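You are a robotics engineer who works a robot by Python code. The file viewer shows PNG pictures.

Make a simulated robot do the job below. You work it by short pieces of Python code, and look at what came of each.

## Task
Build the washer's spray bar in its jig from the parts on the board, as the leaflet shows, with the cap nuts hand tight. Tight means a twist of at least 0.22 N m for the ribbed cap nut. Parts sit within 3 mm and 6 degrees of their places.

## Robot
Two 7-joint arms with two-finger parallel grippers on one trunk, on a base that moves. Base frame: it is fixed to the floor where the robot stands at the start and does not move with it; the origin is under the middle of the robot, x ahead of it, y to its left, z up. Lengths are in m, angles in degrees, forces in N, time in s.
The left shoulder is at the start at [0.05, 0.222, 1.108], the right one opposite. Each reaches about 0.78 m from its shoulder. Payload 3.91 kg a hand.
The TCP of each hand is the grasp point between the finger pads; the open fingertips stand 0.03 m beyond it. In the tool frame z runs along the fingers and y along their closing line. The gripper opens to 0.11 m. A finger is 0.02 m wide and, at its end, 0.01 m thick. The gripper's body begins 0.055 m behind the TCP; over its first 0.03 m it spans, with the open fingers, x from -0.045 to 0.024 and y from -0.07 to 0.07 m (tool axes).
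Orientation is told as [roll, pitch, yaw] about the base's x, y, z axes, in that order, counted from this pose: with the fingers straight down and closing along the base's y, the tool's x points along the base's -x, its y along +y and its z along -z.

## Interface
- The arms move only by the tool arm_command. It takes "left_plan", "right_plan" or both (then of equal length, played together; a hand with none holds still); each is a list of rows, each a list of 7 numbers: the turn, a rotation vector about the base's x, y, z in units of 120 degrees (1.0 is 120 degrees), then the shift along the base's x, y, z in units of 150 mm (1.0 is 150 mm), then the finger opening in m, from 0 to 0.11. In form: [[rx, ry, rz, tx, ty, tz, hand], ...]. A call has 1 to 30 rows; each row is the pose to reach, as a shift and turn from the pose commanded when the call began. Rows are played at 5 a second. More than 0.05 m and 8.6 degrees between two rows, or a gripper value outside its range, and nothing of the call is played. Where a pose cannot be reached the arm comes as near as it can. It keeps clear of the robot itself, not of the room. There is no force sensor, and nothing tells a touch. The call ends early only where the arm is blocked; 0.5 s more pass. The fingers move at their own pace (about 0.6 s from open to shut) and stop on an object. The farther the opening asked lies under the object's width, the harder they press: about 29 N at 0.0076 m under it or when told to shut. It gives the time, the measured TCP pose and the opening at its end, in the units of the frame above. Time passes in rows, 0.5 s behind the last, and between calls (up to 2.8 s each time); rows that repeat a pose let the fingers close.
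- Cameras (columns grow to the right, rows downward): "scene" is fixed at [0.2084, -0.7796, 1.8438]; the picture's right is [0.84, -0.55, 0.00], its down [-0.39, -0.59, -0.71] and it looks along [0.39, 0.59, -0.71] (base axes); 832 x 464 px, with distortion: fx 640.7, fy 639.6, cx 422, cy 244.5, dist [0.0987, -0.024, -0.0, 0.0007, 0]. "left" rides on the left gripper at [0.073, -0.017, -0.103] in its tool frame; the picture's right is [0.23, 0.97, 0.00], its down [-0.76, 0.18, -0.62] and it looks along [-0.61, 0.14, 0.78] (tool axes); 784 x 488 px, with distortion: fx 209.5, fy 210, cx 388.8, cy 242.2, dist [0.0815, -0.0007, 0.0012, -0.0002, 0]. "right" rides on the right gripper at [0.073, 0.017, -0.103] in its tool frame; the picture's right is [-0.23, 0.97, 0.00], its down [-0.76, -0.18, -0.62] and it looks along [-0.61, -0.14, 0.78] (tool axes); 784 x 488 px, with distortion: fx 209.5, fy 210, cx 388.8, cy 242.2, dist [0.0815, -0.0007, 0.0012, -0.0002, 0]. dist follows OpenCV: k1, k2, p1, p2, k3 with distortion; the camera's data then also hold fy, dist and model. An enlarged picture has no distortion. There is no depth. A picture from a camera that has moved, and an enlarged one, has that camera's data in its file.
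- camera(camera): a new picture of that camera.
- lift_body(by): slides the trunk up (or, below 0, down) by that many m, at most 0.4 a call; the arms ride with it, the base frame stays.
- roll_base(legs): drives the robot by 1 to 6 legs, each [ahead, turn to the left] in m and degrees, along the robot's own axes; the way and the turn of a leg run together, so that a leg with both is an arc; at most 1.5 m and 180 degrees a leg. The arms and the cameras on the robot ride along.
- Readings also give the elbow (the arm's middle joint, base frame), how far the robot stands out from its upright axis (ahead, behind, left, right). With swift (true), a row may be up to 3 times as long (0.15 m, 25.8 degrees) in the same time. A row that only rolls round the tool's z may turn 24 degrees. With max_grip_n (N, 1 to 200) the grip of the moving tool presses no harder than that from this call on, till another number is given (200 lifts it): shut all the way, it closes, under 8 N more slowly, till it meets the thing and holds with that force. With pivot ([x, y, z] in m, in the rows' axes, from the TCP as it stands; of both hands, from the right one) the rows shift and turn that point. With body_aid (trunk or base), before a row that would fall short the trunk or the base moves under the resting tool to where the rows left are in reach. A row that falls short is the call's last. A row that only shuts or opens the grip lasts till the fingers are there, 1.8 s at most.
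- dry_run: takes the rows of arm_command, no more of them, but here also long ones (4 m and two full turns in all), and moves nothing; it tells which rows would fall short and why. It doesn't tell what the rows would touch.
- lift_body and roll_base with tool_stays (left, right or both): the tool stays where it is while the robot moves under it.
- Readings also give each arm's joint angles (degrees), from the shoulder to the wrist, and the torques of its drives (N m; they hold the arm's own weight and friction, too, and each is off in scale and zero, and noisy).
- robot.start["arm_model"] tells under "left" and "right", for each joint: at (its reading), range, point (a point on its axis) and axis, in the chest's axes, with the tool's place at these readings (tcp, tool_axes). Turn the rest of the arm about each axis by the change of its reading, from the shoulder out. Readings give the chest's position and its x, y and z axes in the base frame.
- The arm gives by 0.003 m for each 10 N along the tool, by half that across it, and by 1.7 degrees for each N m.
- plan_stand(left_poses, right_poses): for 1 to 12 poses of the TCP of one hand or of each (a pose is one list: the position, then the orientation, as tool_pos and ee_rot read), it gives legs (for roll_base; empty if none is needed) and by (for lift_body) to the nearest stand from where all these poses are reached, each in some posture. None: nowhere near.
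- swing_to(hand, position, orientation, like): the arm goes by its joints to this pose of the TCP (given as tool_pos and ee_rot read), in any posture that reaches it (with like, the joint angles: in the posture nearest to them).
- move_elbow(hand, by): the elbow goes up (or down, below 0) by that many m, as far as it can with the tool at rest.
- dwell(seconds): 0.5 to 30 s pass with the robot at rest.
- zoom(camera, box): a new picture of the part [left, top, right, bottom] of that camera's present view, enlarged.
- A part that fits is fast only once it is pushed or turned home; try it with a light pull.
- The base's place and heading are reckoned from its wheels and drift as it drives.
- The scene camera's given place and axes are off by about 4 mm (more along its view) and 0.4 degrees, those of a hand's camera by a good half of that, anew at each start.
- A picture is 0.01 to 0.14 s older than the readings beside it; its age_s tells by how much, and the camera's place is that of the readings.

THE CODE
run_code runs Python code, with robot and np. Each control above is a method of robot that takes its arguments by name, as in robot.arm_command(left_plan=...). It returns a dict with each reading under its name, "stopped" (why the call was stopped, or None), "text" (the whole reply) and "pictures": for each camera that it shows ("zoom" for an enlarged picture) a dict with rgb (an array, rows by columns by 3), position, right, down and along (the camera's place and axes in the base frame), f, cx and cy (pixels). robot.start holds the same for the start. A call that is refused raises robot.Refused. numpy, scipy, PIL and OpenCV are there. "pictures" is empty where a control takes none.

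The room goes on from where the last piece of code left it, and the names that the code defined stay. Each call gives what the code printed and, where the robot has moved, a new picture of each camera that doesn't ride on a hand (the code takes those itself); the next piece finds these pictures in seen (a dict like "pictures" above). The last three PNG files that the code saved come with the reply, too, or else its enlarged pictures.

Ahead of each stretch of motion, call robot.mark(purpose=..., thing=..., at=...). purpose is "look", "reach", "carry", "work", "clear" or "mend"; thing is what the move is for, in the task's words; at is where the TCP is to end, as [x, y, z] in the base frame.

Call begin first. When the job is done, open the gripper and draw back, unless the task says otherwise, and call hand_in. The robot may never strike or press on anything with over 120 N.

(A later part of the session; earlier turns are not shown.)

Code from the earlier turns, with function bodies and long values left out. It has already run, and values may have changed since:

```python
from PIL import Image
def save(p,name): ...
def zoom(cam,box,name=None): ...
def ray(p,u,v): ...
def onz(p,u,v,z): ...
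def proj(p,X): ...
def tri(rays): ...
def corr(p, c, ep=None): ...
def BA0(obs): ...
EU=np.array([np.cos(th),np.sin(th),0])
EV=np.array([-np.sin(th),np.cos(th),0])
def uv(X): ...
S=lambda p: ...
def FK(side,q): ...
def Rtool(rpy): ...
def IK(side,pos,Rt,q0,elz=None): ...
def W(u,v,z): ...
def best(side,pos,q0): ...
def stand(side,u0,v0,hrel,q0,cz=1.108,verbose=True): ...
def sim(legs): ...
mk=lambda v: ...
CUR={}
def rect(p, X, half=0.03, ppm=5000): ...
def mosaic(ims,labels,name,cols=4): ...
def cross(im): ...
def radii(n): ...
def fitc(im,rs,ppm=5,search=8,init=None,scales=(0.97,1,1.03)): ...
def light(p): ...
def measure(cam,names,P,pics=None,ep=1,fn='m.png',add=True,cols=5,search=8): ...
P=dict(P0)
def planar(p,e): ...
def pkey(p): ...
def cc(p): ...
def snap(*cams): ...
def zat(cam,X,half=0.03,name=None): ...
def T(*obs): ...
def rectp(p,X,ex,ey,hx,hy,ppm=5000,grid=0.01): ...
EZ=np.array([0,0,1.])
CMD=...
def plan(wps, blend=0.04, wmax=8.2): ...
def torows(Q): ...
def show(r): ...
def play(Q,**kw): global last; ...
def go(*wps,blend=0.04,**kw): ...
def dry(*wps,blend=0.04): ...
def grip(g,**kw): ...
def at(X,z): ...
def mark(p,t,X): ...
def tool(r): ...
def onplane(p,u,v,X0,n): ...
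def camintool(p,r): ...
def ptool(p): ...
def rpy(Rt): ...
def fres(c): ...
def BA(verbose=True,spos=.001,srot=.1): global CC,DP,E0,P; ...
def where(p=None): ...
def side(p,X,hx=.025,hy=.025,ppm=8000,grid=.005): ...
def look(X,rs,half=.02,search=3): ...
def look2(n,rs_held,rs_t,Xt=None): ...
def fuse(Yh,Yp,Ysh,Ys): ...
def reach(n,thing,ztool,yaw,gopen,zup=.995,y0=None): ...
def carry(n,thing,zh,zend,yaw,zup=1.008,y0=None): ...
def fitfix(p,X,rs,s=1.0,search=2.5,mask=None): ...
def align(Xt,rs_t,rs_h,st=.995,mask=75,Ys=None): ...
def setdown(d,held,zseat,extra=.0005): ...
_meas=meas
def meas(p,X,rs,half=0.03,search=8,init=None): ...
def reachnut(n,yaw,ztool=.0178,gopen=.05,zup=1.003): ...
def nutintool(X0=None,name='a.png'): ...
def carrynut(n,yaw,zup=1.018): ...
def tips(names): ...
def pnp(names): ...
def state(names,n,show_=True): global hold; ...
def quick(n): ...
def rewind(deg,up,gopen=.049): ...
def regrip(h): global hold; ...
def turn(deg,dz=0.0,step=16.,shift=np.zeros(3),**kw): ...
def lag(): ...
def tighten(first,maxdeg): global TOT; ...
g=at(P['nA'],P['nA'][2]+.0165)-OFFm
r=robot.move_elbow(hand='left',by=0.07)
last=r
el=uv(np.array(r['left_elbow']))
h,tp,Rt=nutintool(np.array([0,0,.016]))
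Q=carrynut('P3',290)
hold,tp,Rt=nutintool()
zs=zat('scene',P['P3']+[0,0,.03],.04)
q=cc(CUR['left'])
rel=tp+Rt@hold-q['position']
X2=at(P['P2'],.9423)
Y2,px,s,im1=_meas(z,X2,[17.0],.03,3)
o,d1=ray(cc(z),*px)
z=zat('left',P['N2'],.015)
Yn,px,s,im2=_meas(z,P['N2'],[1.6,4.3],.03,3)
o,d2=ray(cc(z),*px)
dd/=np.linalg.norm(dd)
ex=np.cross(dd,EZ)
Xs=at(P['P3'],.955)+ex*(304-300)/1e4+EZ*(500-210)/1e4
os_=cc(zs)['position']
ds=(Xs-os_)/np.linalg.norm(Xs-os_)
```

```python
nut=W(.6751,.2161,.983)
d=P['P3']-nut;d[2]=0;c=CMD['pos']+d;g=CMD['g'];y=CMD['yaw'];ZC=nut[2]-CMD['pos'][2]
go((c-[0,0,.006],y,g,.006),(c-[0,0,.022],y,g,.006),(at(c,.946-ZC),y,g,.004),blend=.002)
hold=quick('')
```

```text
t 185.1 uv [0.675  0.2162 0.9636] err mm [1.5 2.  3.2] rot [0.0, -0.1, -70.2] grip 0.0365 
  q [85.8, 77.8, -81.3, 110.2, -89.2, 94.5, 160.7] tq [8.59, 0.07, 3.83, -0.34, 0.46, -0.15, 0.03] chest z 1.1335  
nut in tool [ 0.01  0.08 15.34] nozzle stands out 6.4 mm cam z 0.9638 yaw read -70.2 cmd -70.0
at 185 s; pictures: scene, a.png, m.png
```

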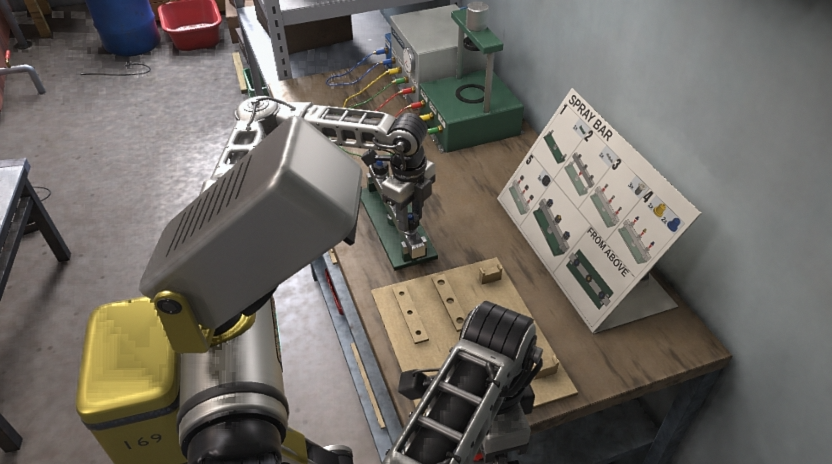

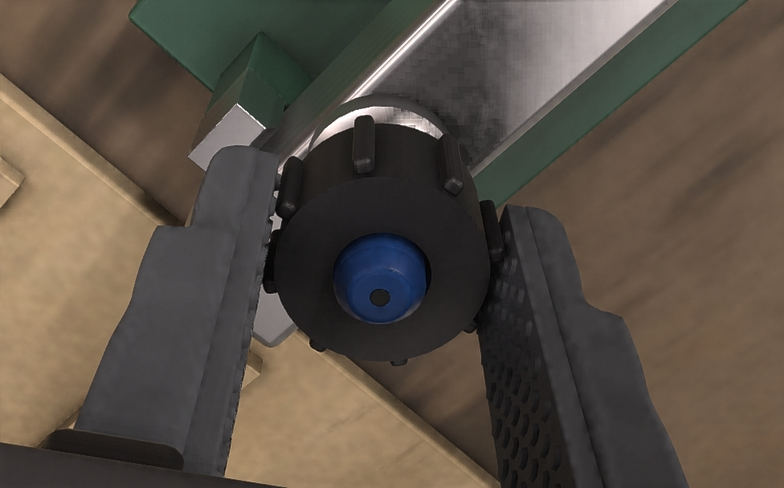

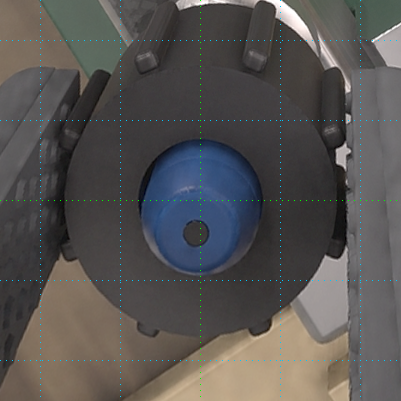

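```python
mark('work','cap nut',CMD['pos']-[0,0,.006])
turn(326,.0016,step=20,shift=.0003*EV);TOT=326;quick('')
```

```text
t 188.9 uv [0.6742 0.2154 0.9619] err mm [0.7 0.9 3.1] rot [0.0, -0.2, -35.8] grip 0.0365 
  q [75.0, 77.3, -69.3, 110.3, -91.0, 96.4, -164.9] tq [6.43, 2.7, 2.93, -0.38, 0.14, -0.16, -0.08] chest z 1.1324  
nut in tool [-0.01  0.02 15.24] nozzle stands out 7.8 mm cam z 0.9617 yaw read -35.8 cmd -36.0
at 189 s; pictures: scene, a.png, m.png
```

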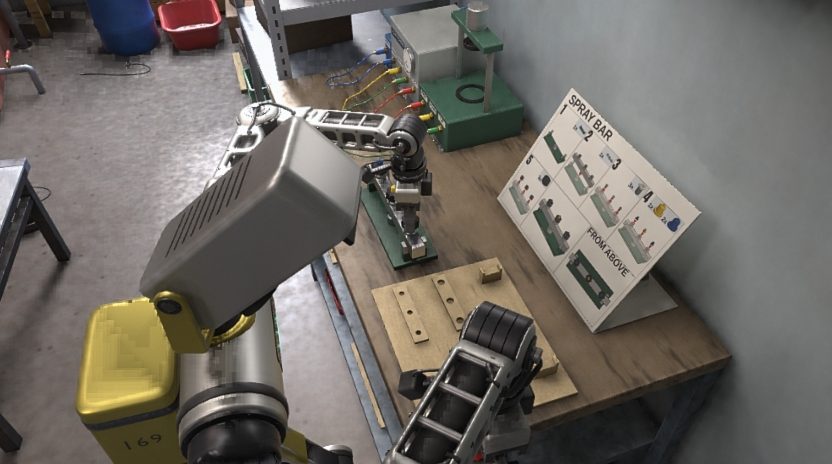

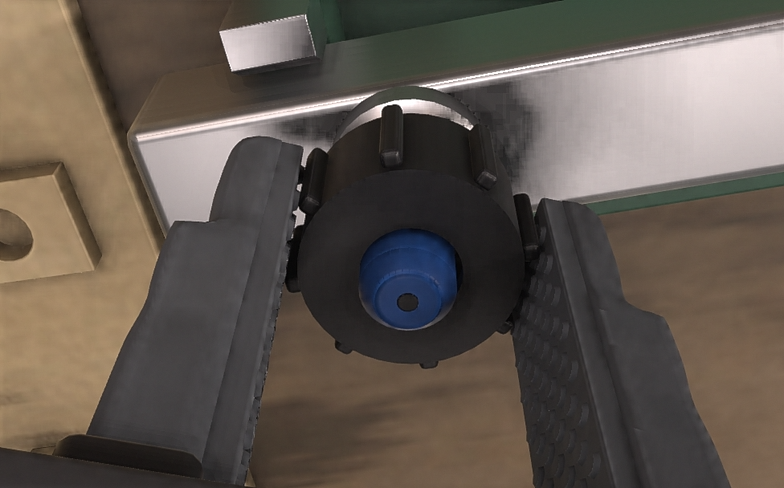

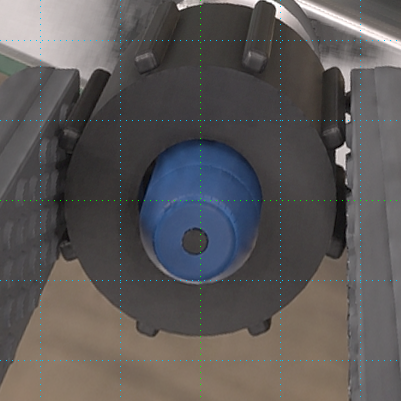

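```python
for up in (.0025,.0008):
    rewind(315,up)
    h,tp,Rt=nutintool();hold=h;regrip(h)
    turn(315,.00175+.0004,step=20);TOT+=315;print('TOT',TOT);quick('')
    if last['left_joint torques'][6]<-.2 or last['left_grip_width']>.0372: break
```

```text
t 189.7 uv [0.6726 0.2136 0.9619] err mm [-0.9 -0.8  0.6] rot [-0.1, 0.1, -36.1] grip 0.0485 
  q [75.0, 77.1, -69.3, 110.4, -90.9, 96.8, -164.8] tq [11.41, 2.8, 5.01, -0.7, 0.13, 0.12, -0.05] chest z 1.1333  
t 193.0 uv [0.6741 0.2161 0.9593] err mm [ 0.6  1.5 -2. ] rot [0.0, -0.1, -80.8] grip 0.0485 
  q [65.8, 76.4, -59.0, 110.3, -92.6, 98.7, 150.0] tq [11.17, 5.08, 4.84, 0.12, 0.09, 0.04, 0.02] chest z 1.1333  
nut in tool [-0.65  0.08 13.05] scale 1.021 rpy [ -0.03  -0.17 -80.72]
t 193.7 uv [0.6742 0.216  0.9594] err mm [ 0.4  1.9 -1.9] rot [0.0, -0.1, -81.1] grip 0.0368 
  q [65.8, 76.4, -59.0, 110.3, -92.6, 98.7, 149.7] tq [10.49, 5.22, 5.08, -0.53, 0.15, 0.04, -0.04] chest z 1.1333  
nut in tool [-0.58  0.05 13.43] nozzle stands out 8.2 mm cam z 0.9602 yaw read -81.1 cmd -81.0
t 197.8 uv [0.6727 0.2155 0.9587] err mm [-0.8  1.8 -0.5] rot [-0.1, 0.0, -36.1] grip 0.0365 
  q [61.9, 75.7, -54.7, 110.4, -93.5, 99.7, -165.3] tq [13.47, 6.57, 6.17, -0.02, 0.21, 0.06, 0.06] chest z 1.1333  
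TOT 641
nut in tool [-0.68  0.04 13.53] nozzle stands out 9.6 mm cam z 0.958 yaw read -36.1 cmd -36.0
t 199.0 uv [0.6745 0.2162 0.9606] err mm [1.  2.4 0.6] rot [-0.1, 0.0, -36.1] grip 0.0485 
  q [62.2, 75.5, -54.6, 110.1, -93.4, 100.0, -165.4] tq [10.18, 5.65, 5.09, -0.14, 0.15, -0.09, -0.01] chest z 1.1333  
t 202.4 uv [0.6739 0.2142 0.9594] err mm [-0.2  0.6 -0.6] rot [0.0, 0.1, -80.9] grip 0.0485 
  q [54.9, 73.6, -45.8, 110.2, -95.4, 102.9, 149.8] tq [10.97, 7.3, 4.73, 0.7, 0.16, -0.05, 0.07] chest z 1.1333  
nut in tool [ 1.13  0.3  14.48] scale 0.992 rpy [ -0.1    0.16 -80.94]
t 203.1 uv [0.6744 0.2146 0.9592] err mm [ 0.5  0.1 -0.8] rot [0.0, 0.1, -80.8] grip 0.0366 
  q [54.8, 73.8, -45.8, 110.1, -95.3, 102.7, 149.7] tq [10.86, 6.96, 4.74, 0.04, -0.01, 0.0, 0.13] chest z 1.1333  
nut in tool [ 0.07  0.07 14.99] nozzle stands out 8.5 mm cam z 0.9596 yaw read -80.8 cmd -81.0
t 206.7 uv [0.6743 0.2164 0.9582] err mm [0.2 1.9 0.4] rot [0.1, 0.0, -36.1] grip 0.0364 
  q [59.0, 74.9, -50.8, 110.2, -94.3, 101.2, -165.4] tq [9.61, 6.04, 4.2, 0.05, 0.2, -0.13, -0.09] chest z 1.1304  
TOT 956
nut in tool [ 0.12  0.02 14.82] nozzle stands out 10.5 mm cam z 0.9576 yaw read -36.1 cmd -36.0
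at 207 s; pictures: scene, a.png, m.png
```

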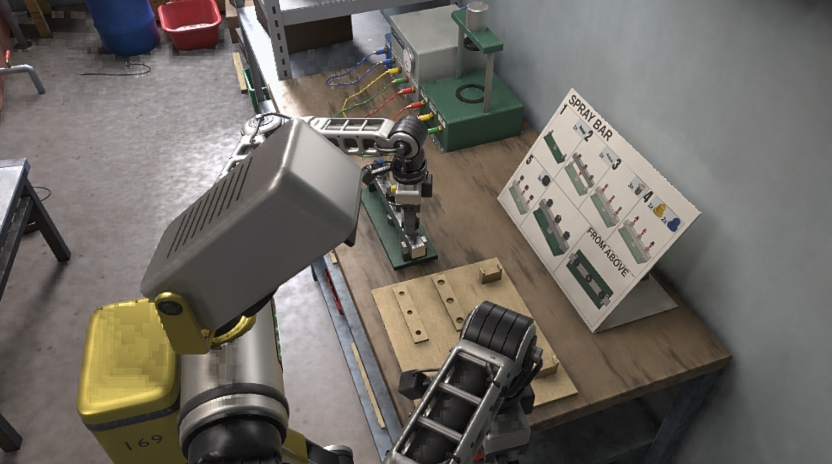

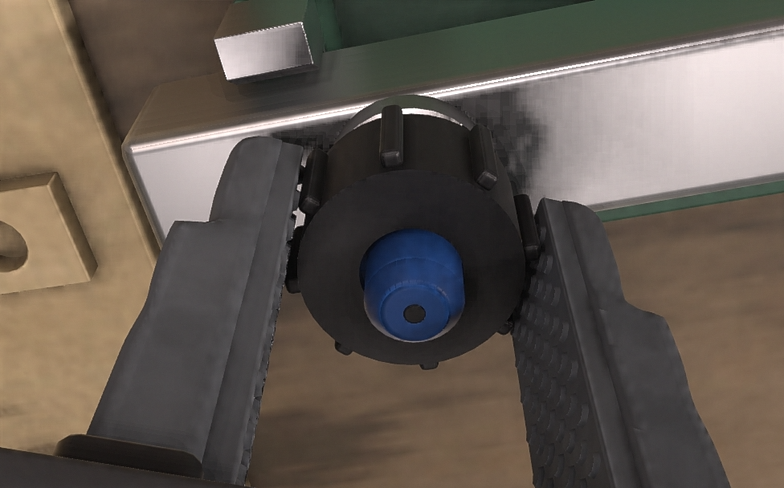

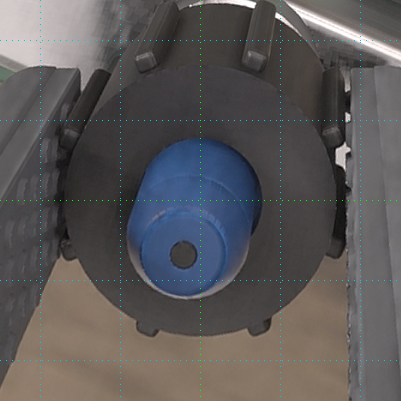

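```python
rewind(270,.0005)
h,tp,Rt=nutintool();hold=h;regrip(h)
tighten(112,262)
```

```text
t 207.3 uv [0.6722 0.2146 0.9576] err mm [-1.8  0.1 -0.7] rot [0.0, 0.0, -36.2] grip 0.0485 
  q [59.0, 74.8, -50.8, 110.4, -94.2, 101.2, -165.2] tq [11.27, 6.22, 4.97, 0.18, 0.08, 0.0, 0.1] chest z 1.1304  
t 210.2 uv [0.673  0.2159 0.9579] err mm [-0.9  1.3 -0.4] rot [0.0, 0.0, -125.7] grip 0.0485 
  q [52.9, 73.6, -44.1, 110.2, -95.9, 102.6, 104.7] tq [10.05, 7.5, 4.81, 0.08, 0.19, -0.07, 0.0] chest z 1.1349  
nut in tool [-0.49 -0.12 14.35] scale 1.006 rpy [  -0.01   -0.07 -125.61]
t 210.9 uv [0.6739 0.2149 0.958 ] err mm [ 0.2  0.6 -0.3] rot [0.1, 0.1, -126.1] grip 0.0367 
  q [52.9, 73.6, -44.1, 110.3, -95.9, 102.6, 104.6] tq [11.14, 6.89, 4.79, -0.56, -0.13, 0.14, -0.11] chest z 1.1349  
nut in tool [ 0.41  0.04 14.52] nozzle stands out 10.6 mm cam z 0.9575 yaw read -126.1 cmd -126.0
t 213.2 uv [0.6736 0.217  0.9583] err mm [-0.1  2.   0.9] rot [0.1, -0.2, 121.9] grip 0.0363 
  q [56.7, 74.6, -48.5, 110.1, -94.7, 101.6, -7.5] tq [13.77, 7.21, 6.39, -0.43, 0.24, 0.03, -0.03] chest z 1.1326  
TOT 1068 torque 0.03 lag -0.10 estimate 0.02
nut in tool [ 0.22  0.09 14.82] nozzle stands out 12.1 mm cam z 0.9576 yaw read 121.9 cmd 122.0
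t 214.0 uv [0.6735 0.217  0.9583] err mm [-0.4  2.   1.1] rot [0.3, 0.0, 90.6] grip 0.0363 
  q [56.7, 74.5, -48.5, 110.0, -94.7, 101.7, -38.9] tq [12.76, 6.37, 5.76, -0.17, -0.07, -0.01, -0.34] chest z 1.1326  
TOT 1100 torque 0.34 lag 0.60 estimate 0.38
nut in tool [ 0.26  0.06 14.54] nozzle stands out 12.2 mm cam z 0.9573 yaw read 90.6 cmd 90.0
at 214 s; pictures: scene, a.png, m.png
```

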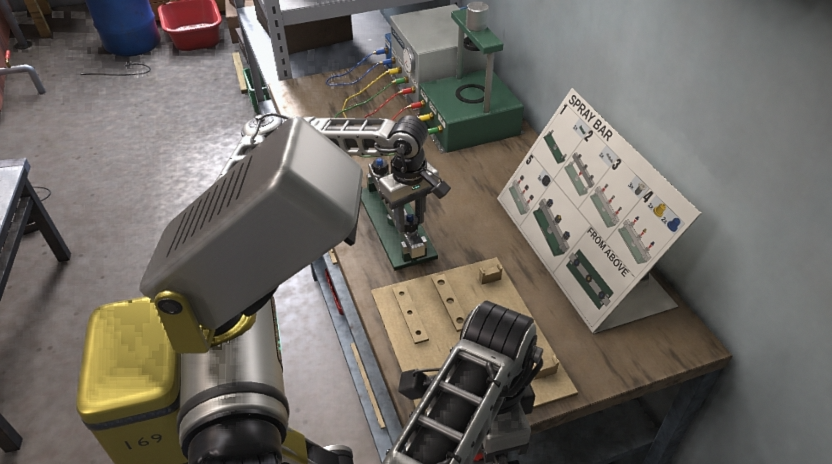

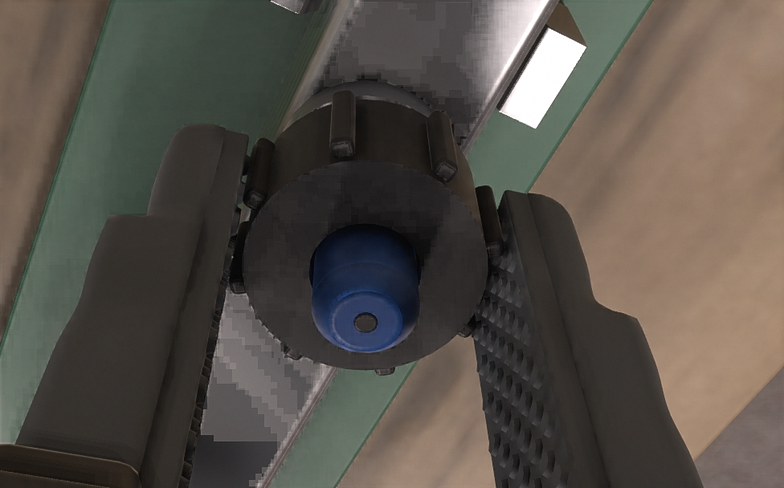

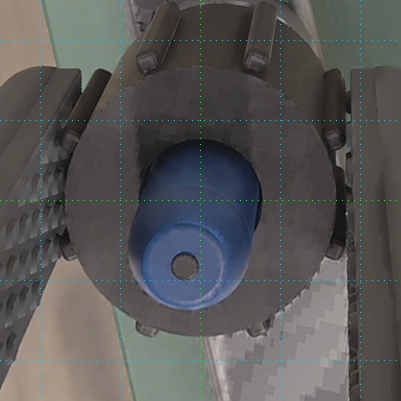

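```python
turn(9,.0015);TOT+=9;print('TOT',TOT,'lag',lag());quick('')
```

```text
t 214.6 uv [0.6733 0.217  0.9581] err mm [-0.6  2.   2.4] rot [0.1, 0.2, 81.6] grip 0.0363 
  q [56.5, 74.8, -48.4, 110.2, -94.7, 101.2, -47.9] tq [11.92, 6.46, 5.02, -0.44, 0.01, -0.09, -0.44] chest z 1.1326  
TOT 1109 lag 0.5999999999999943
nut in tool [ 0.1   0.07 14.74] nozzle stands out 12.0 mm cam z 0.9573 yaw read 81.6 cmd 81.0
at 215 s; pictures: scene, a.png, m.png
```

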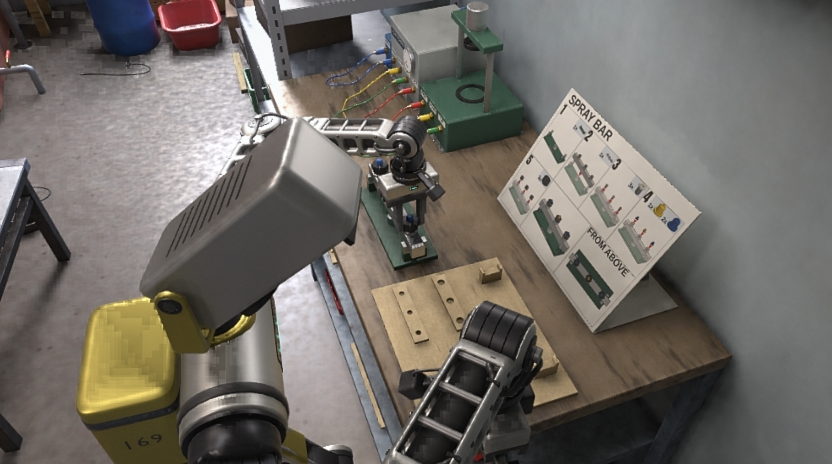

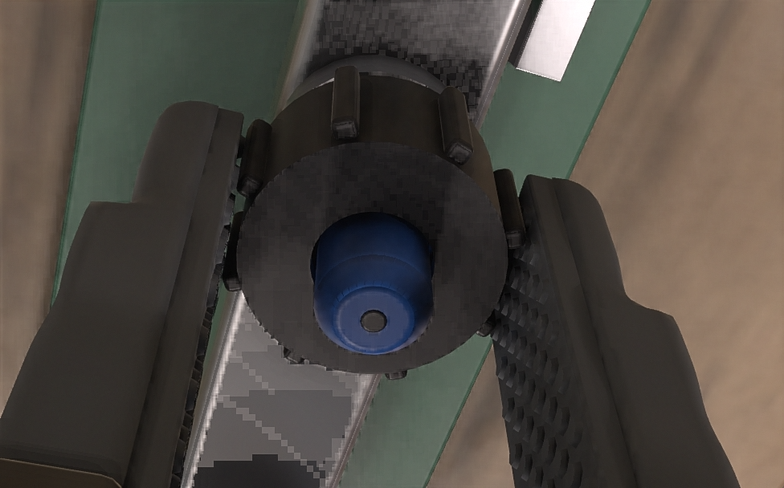

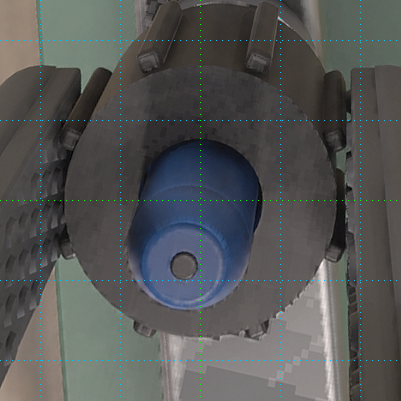

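```python
e=W(.70,.215,1.115);mark('clear','cap nut',e)
play(np.array([np.r_[CMD['pos']+[0,0,.001],CMD['yaw']+.5,.052]]),max_grip_n=200);assert last['left_grip_width']>.045
w=[(at(CMD['pos'],1.02),CMD['yaw'],.056,.035),(e,CMD['yaw'],.09,.04)]
Q=plan(w,.03);print(robot.dry_run(left_plan=torows(Q))['text'])
play(Q)
snap('left','scene');save(CUR['left'],'left.png')
zs=zat('scene',at(P['P2'],.91),.11,'b.png')
ims=[]
for k in '123':
    X=at(P['P'+k],.9423);z=zat('scene',X,.025)
    Y,px,s,im=_meas(z,X,[17.0],.03,3);Yt,px,s2,im2=_meas(z,at(X,.954),[1.6,4.3],.03,2);ims.append(im)
    print(k,'nut off port',np.round(uv(Y-X)[:2]*1000,1),'scale %.3f'%s,'tip off port',np.round(uv(Yt-X)[:2]*1000,1))
for k in '123':
    try:
        X=at(P['P'+k],.9423);z=zat('left',X,.025);Y,px,s,im=_meas(z,X,[17.0],.03,4);ims.append(im);print(k,'hand cam',np.round(uv(Y-X)[:2]*1000,1),'%.3f'%s)
    except Exception as ex_: print(ex_)
mosaic(ims,list('123123')[:len(ims)],'m.png',3)
```

```text
t 215.8 uv [0.6734 0.2168 0.9582] err mm [-0.5  1.8  1.5] rot [0.0, 0.2, 81.4] grip 0.0524 
  q [56.5, 74.8, -48.4, 110.2, -94.7, 101.2, -48.1] tq [10.1, 6.61, 4.97, 0.01, 0.04, -0.08, 0.02] chest z 1.1326  
every row is in reach
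t 217.5 uv [0.7007 0.2172 1.1166] err mm [0.7 2.2 1.6] rot [0.0, 0.1, 81.2] grip 0.0905 
  q [108.1, 66.4, -80.4, 93.5, -80.4, 115.6, -50.3] tq [11.74, -2.57, 4.95, -1.1, 0.08, -0.02, -0.01] chest z 1.1349  
1 nut off port [-0.2 -0. ] scale 0.998 tip off port [-0.5 -0.1]
2 nut off port [-0.3  0.1] scale 1.003 tip off port [-0.   0.2]
3 nut off port [-0.5 -0.1] scale 1.002 tip off port [-1.1  0.2]
1 hand cam [ 1.  -1.1] 0.996
2 hand cam [ 0.6 -1.1] 0.996
3 hand cam [ 0.2 -1.1] 0.998
at 218 s; pictures: scene, left.png, b.png, m.png
```

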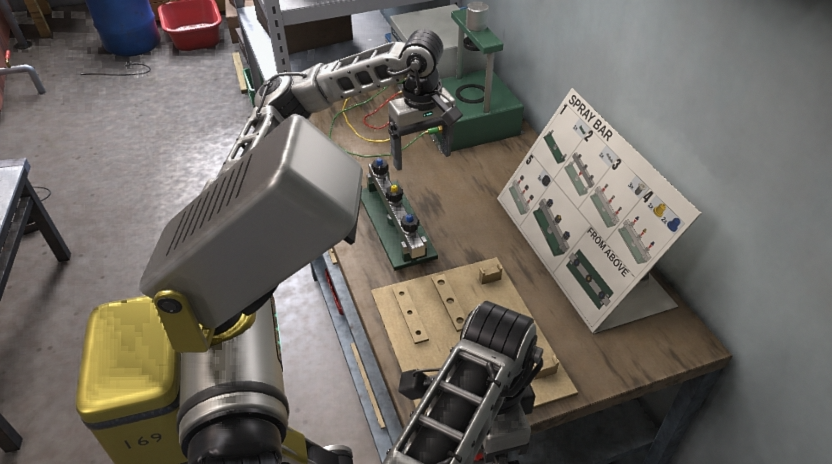

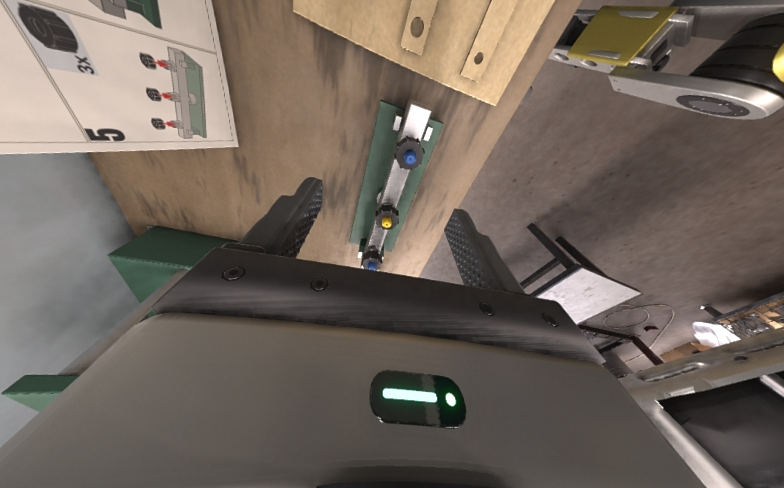

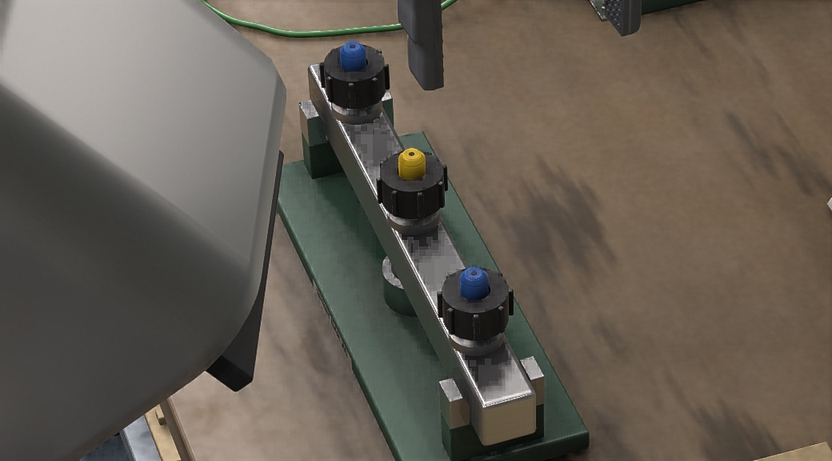

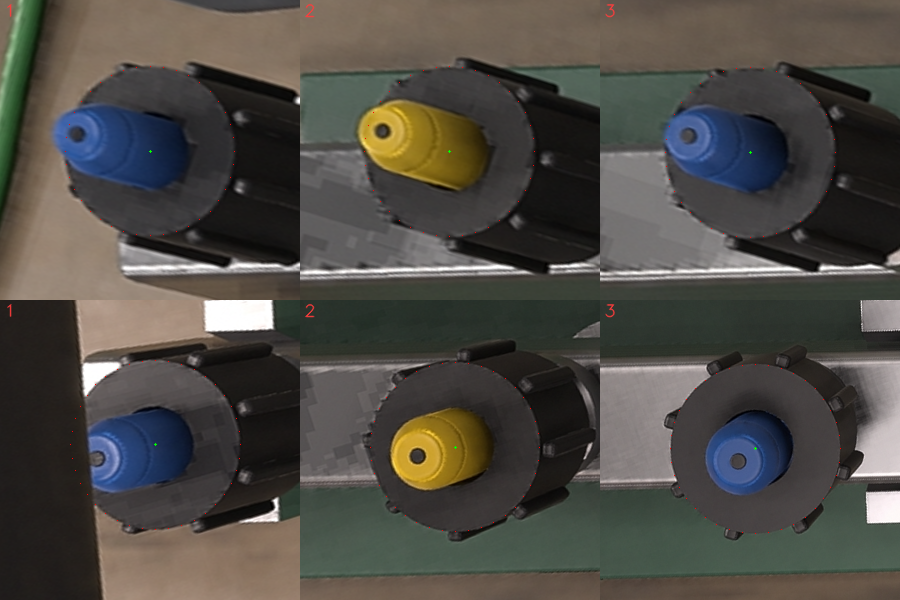

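Request:
hand_in()

```text
Handed in.
```

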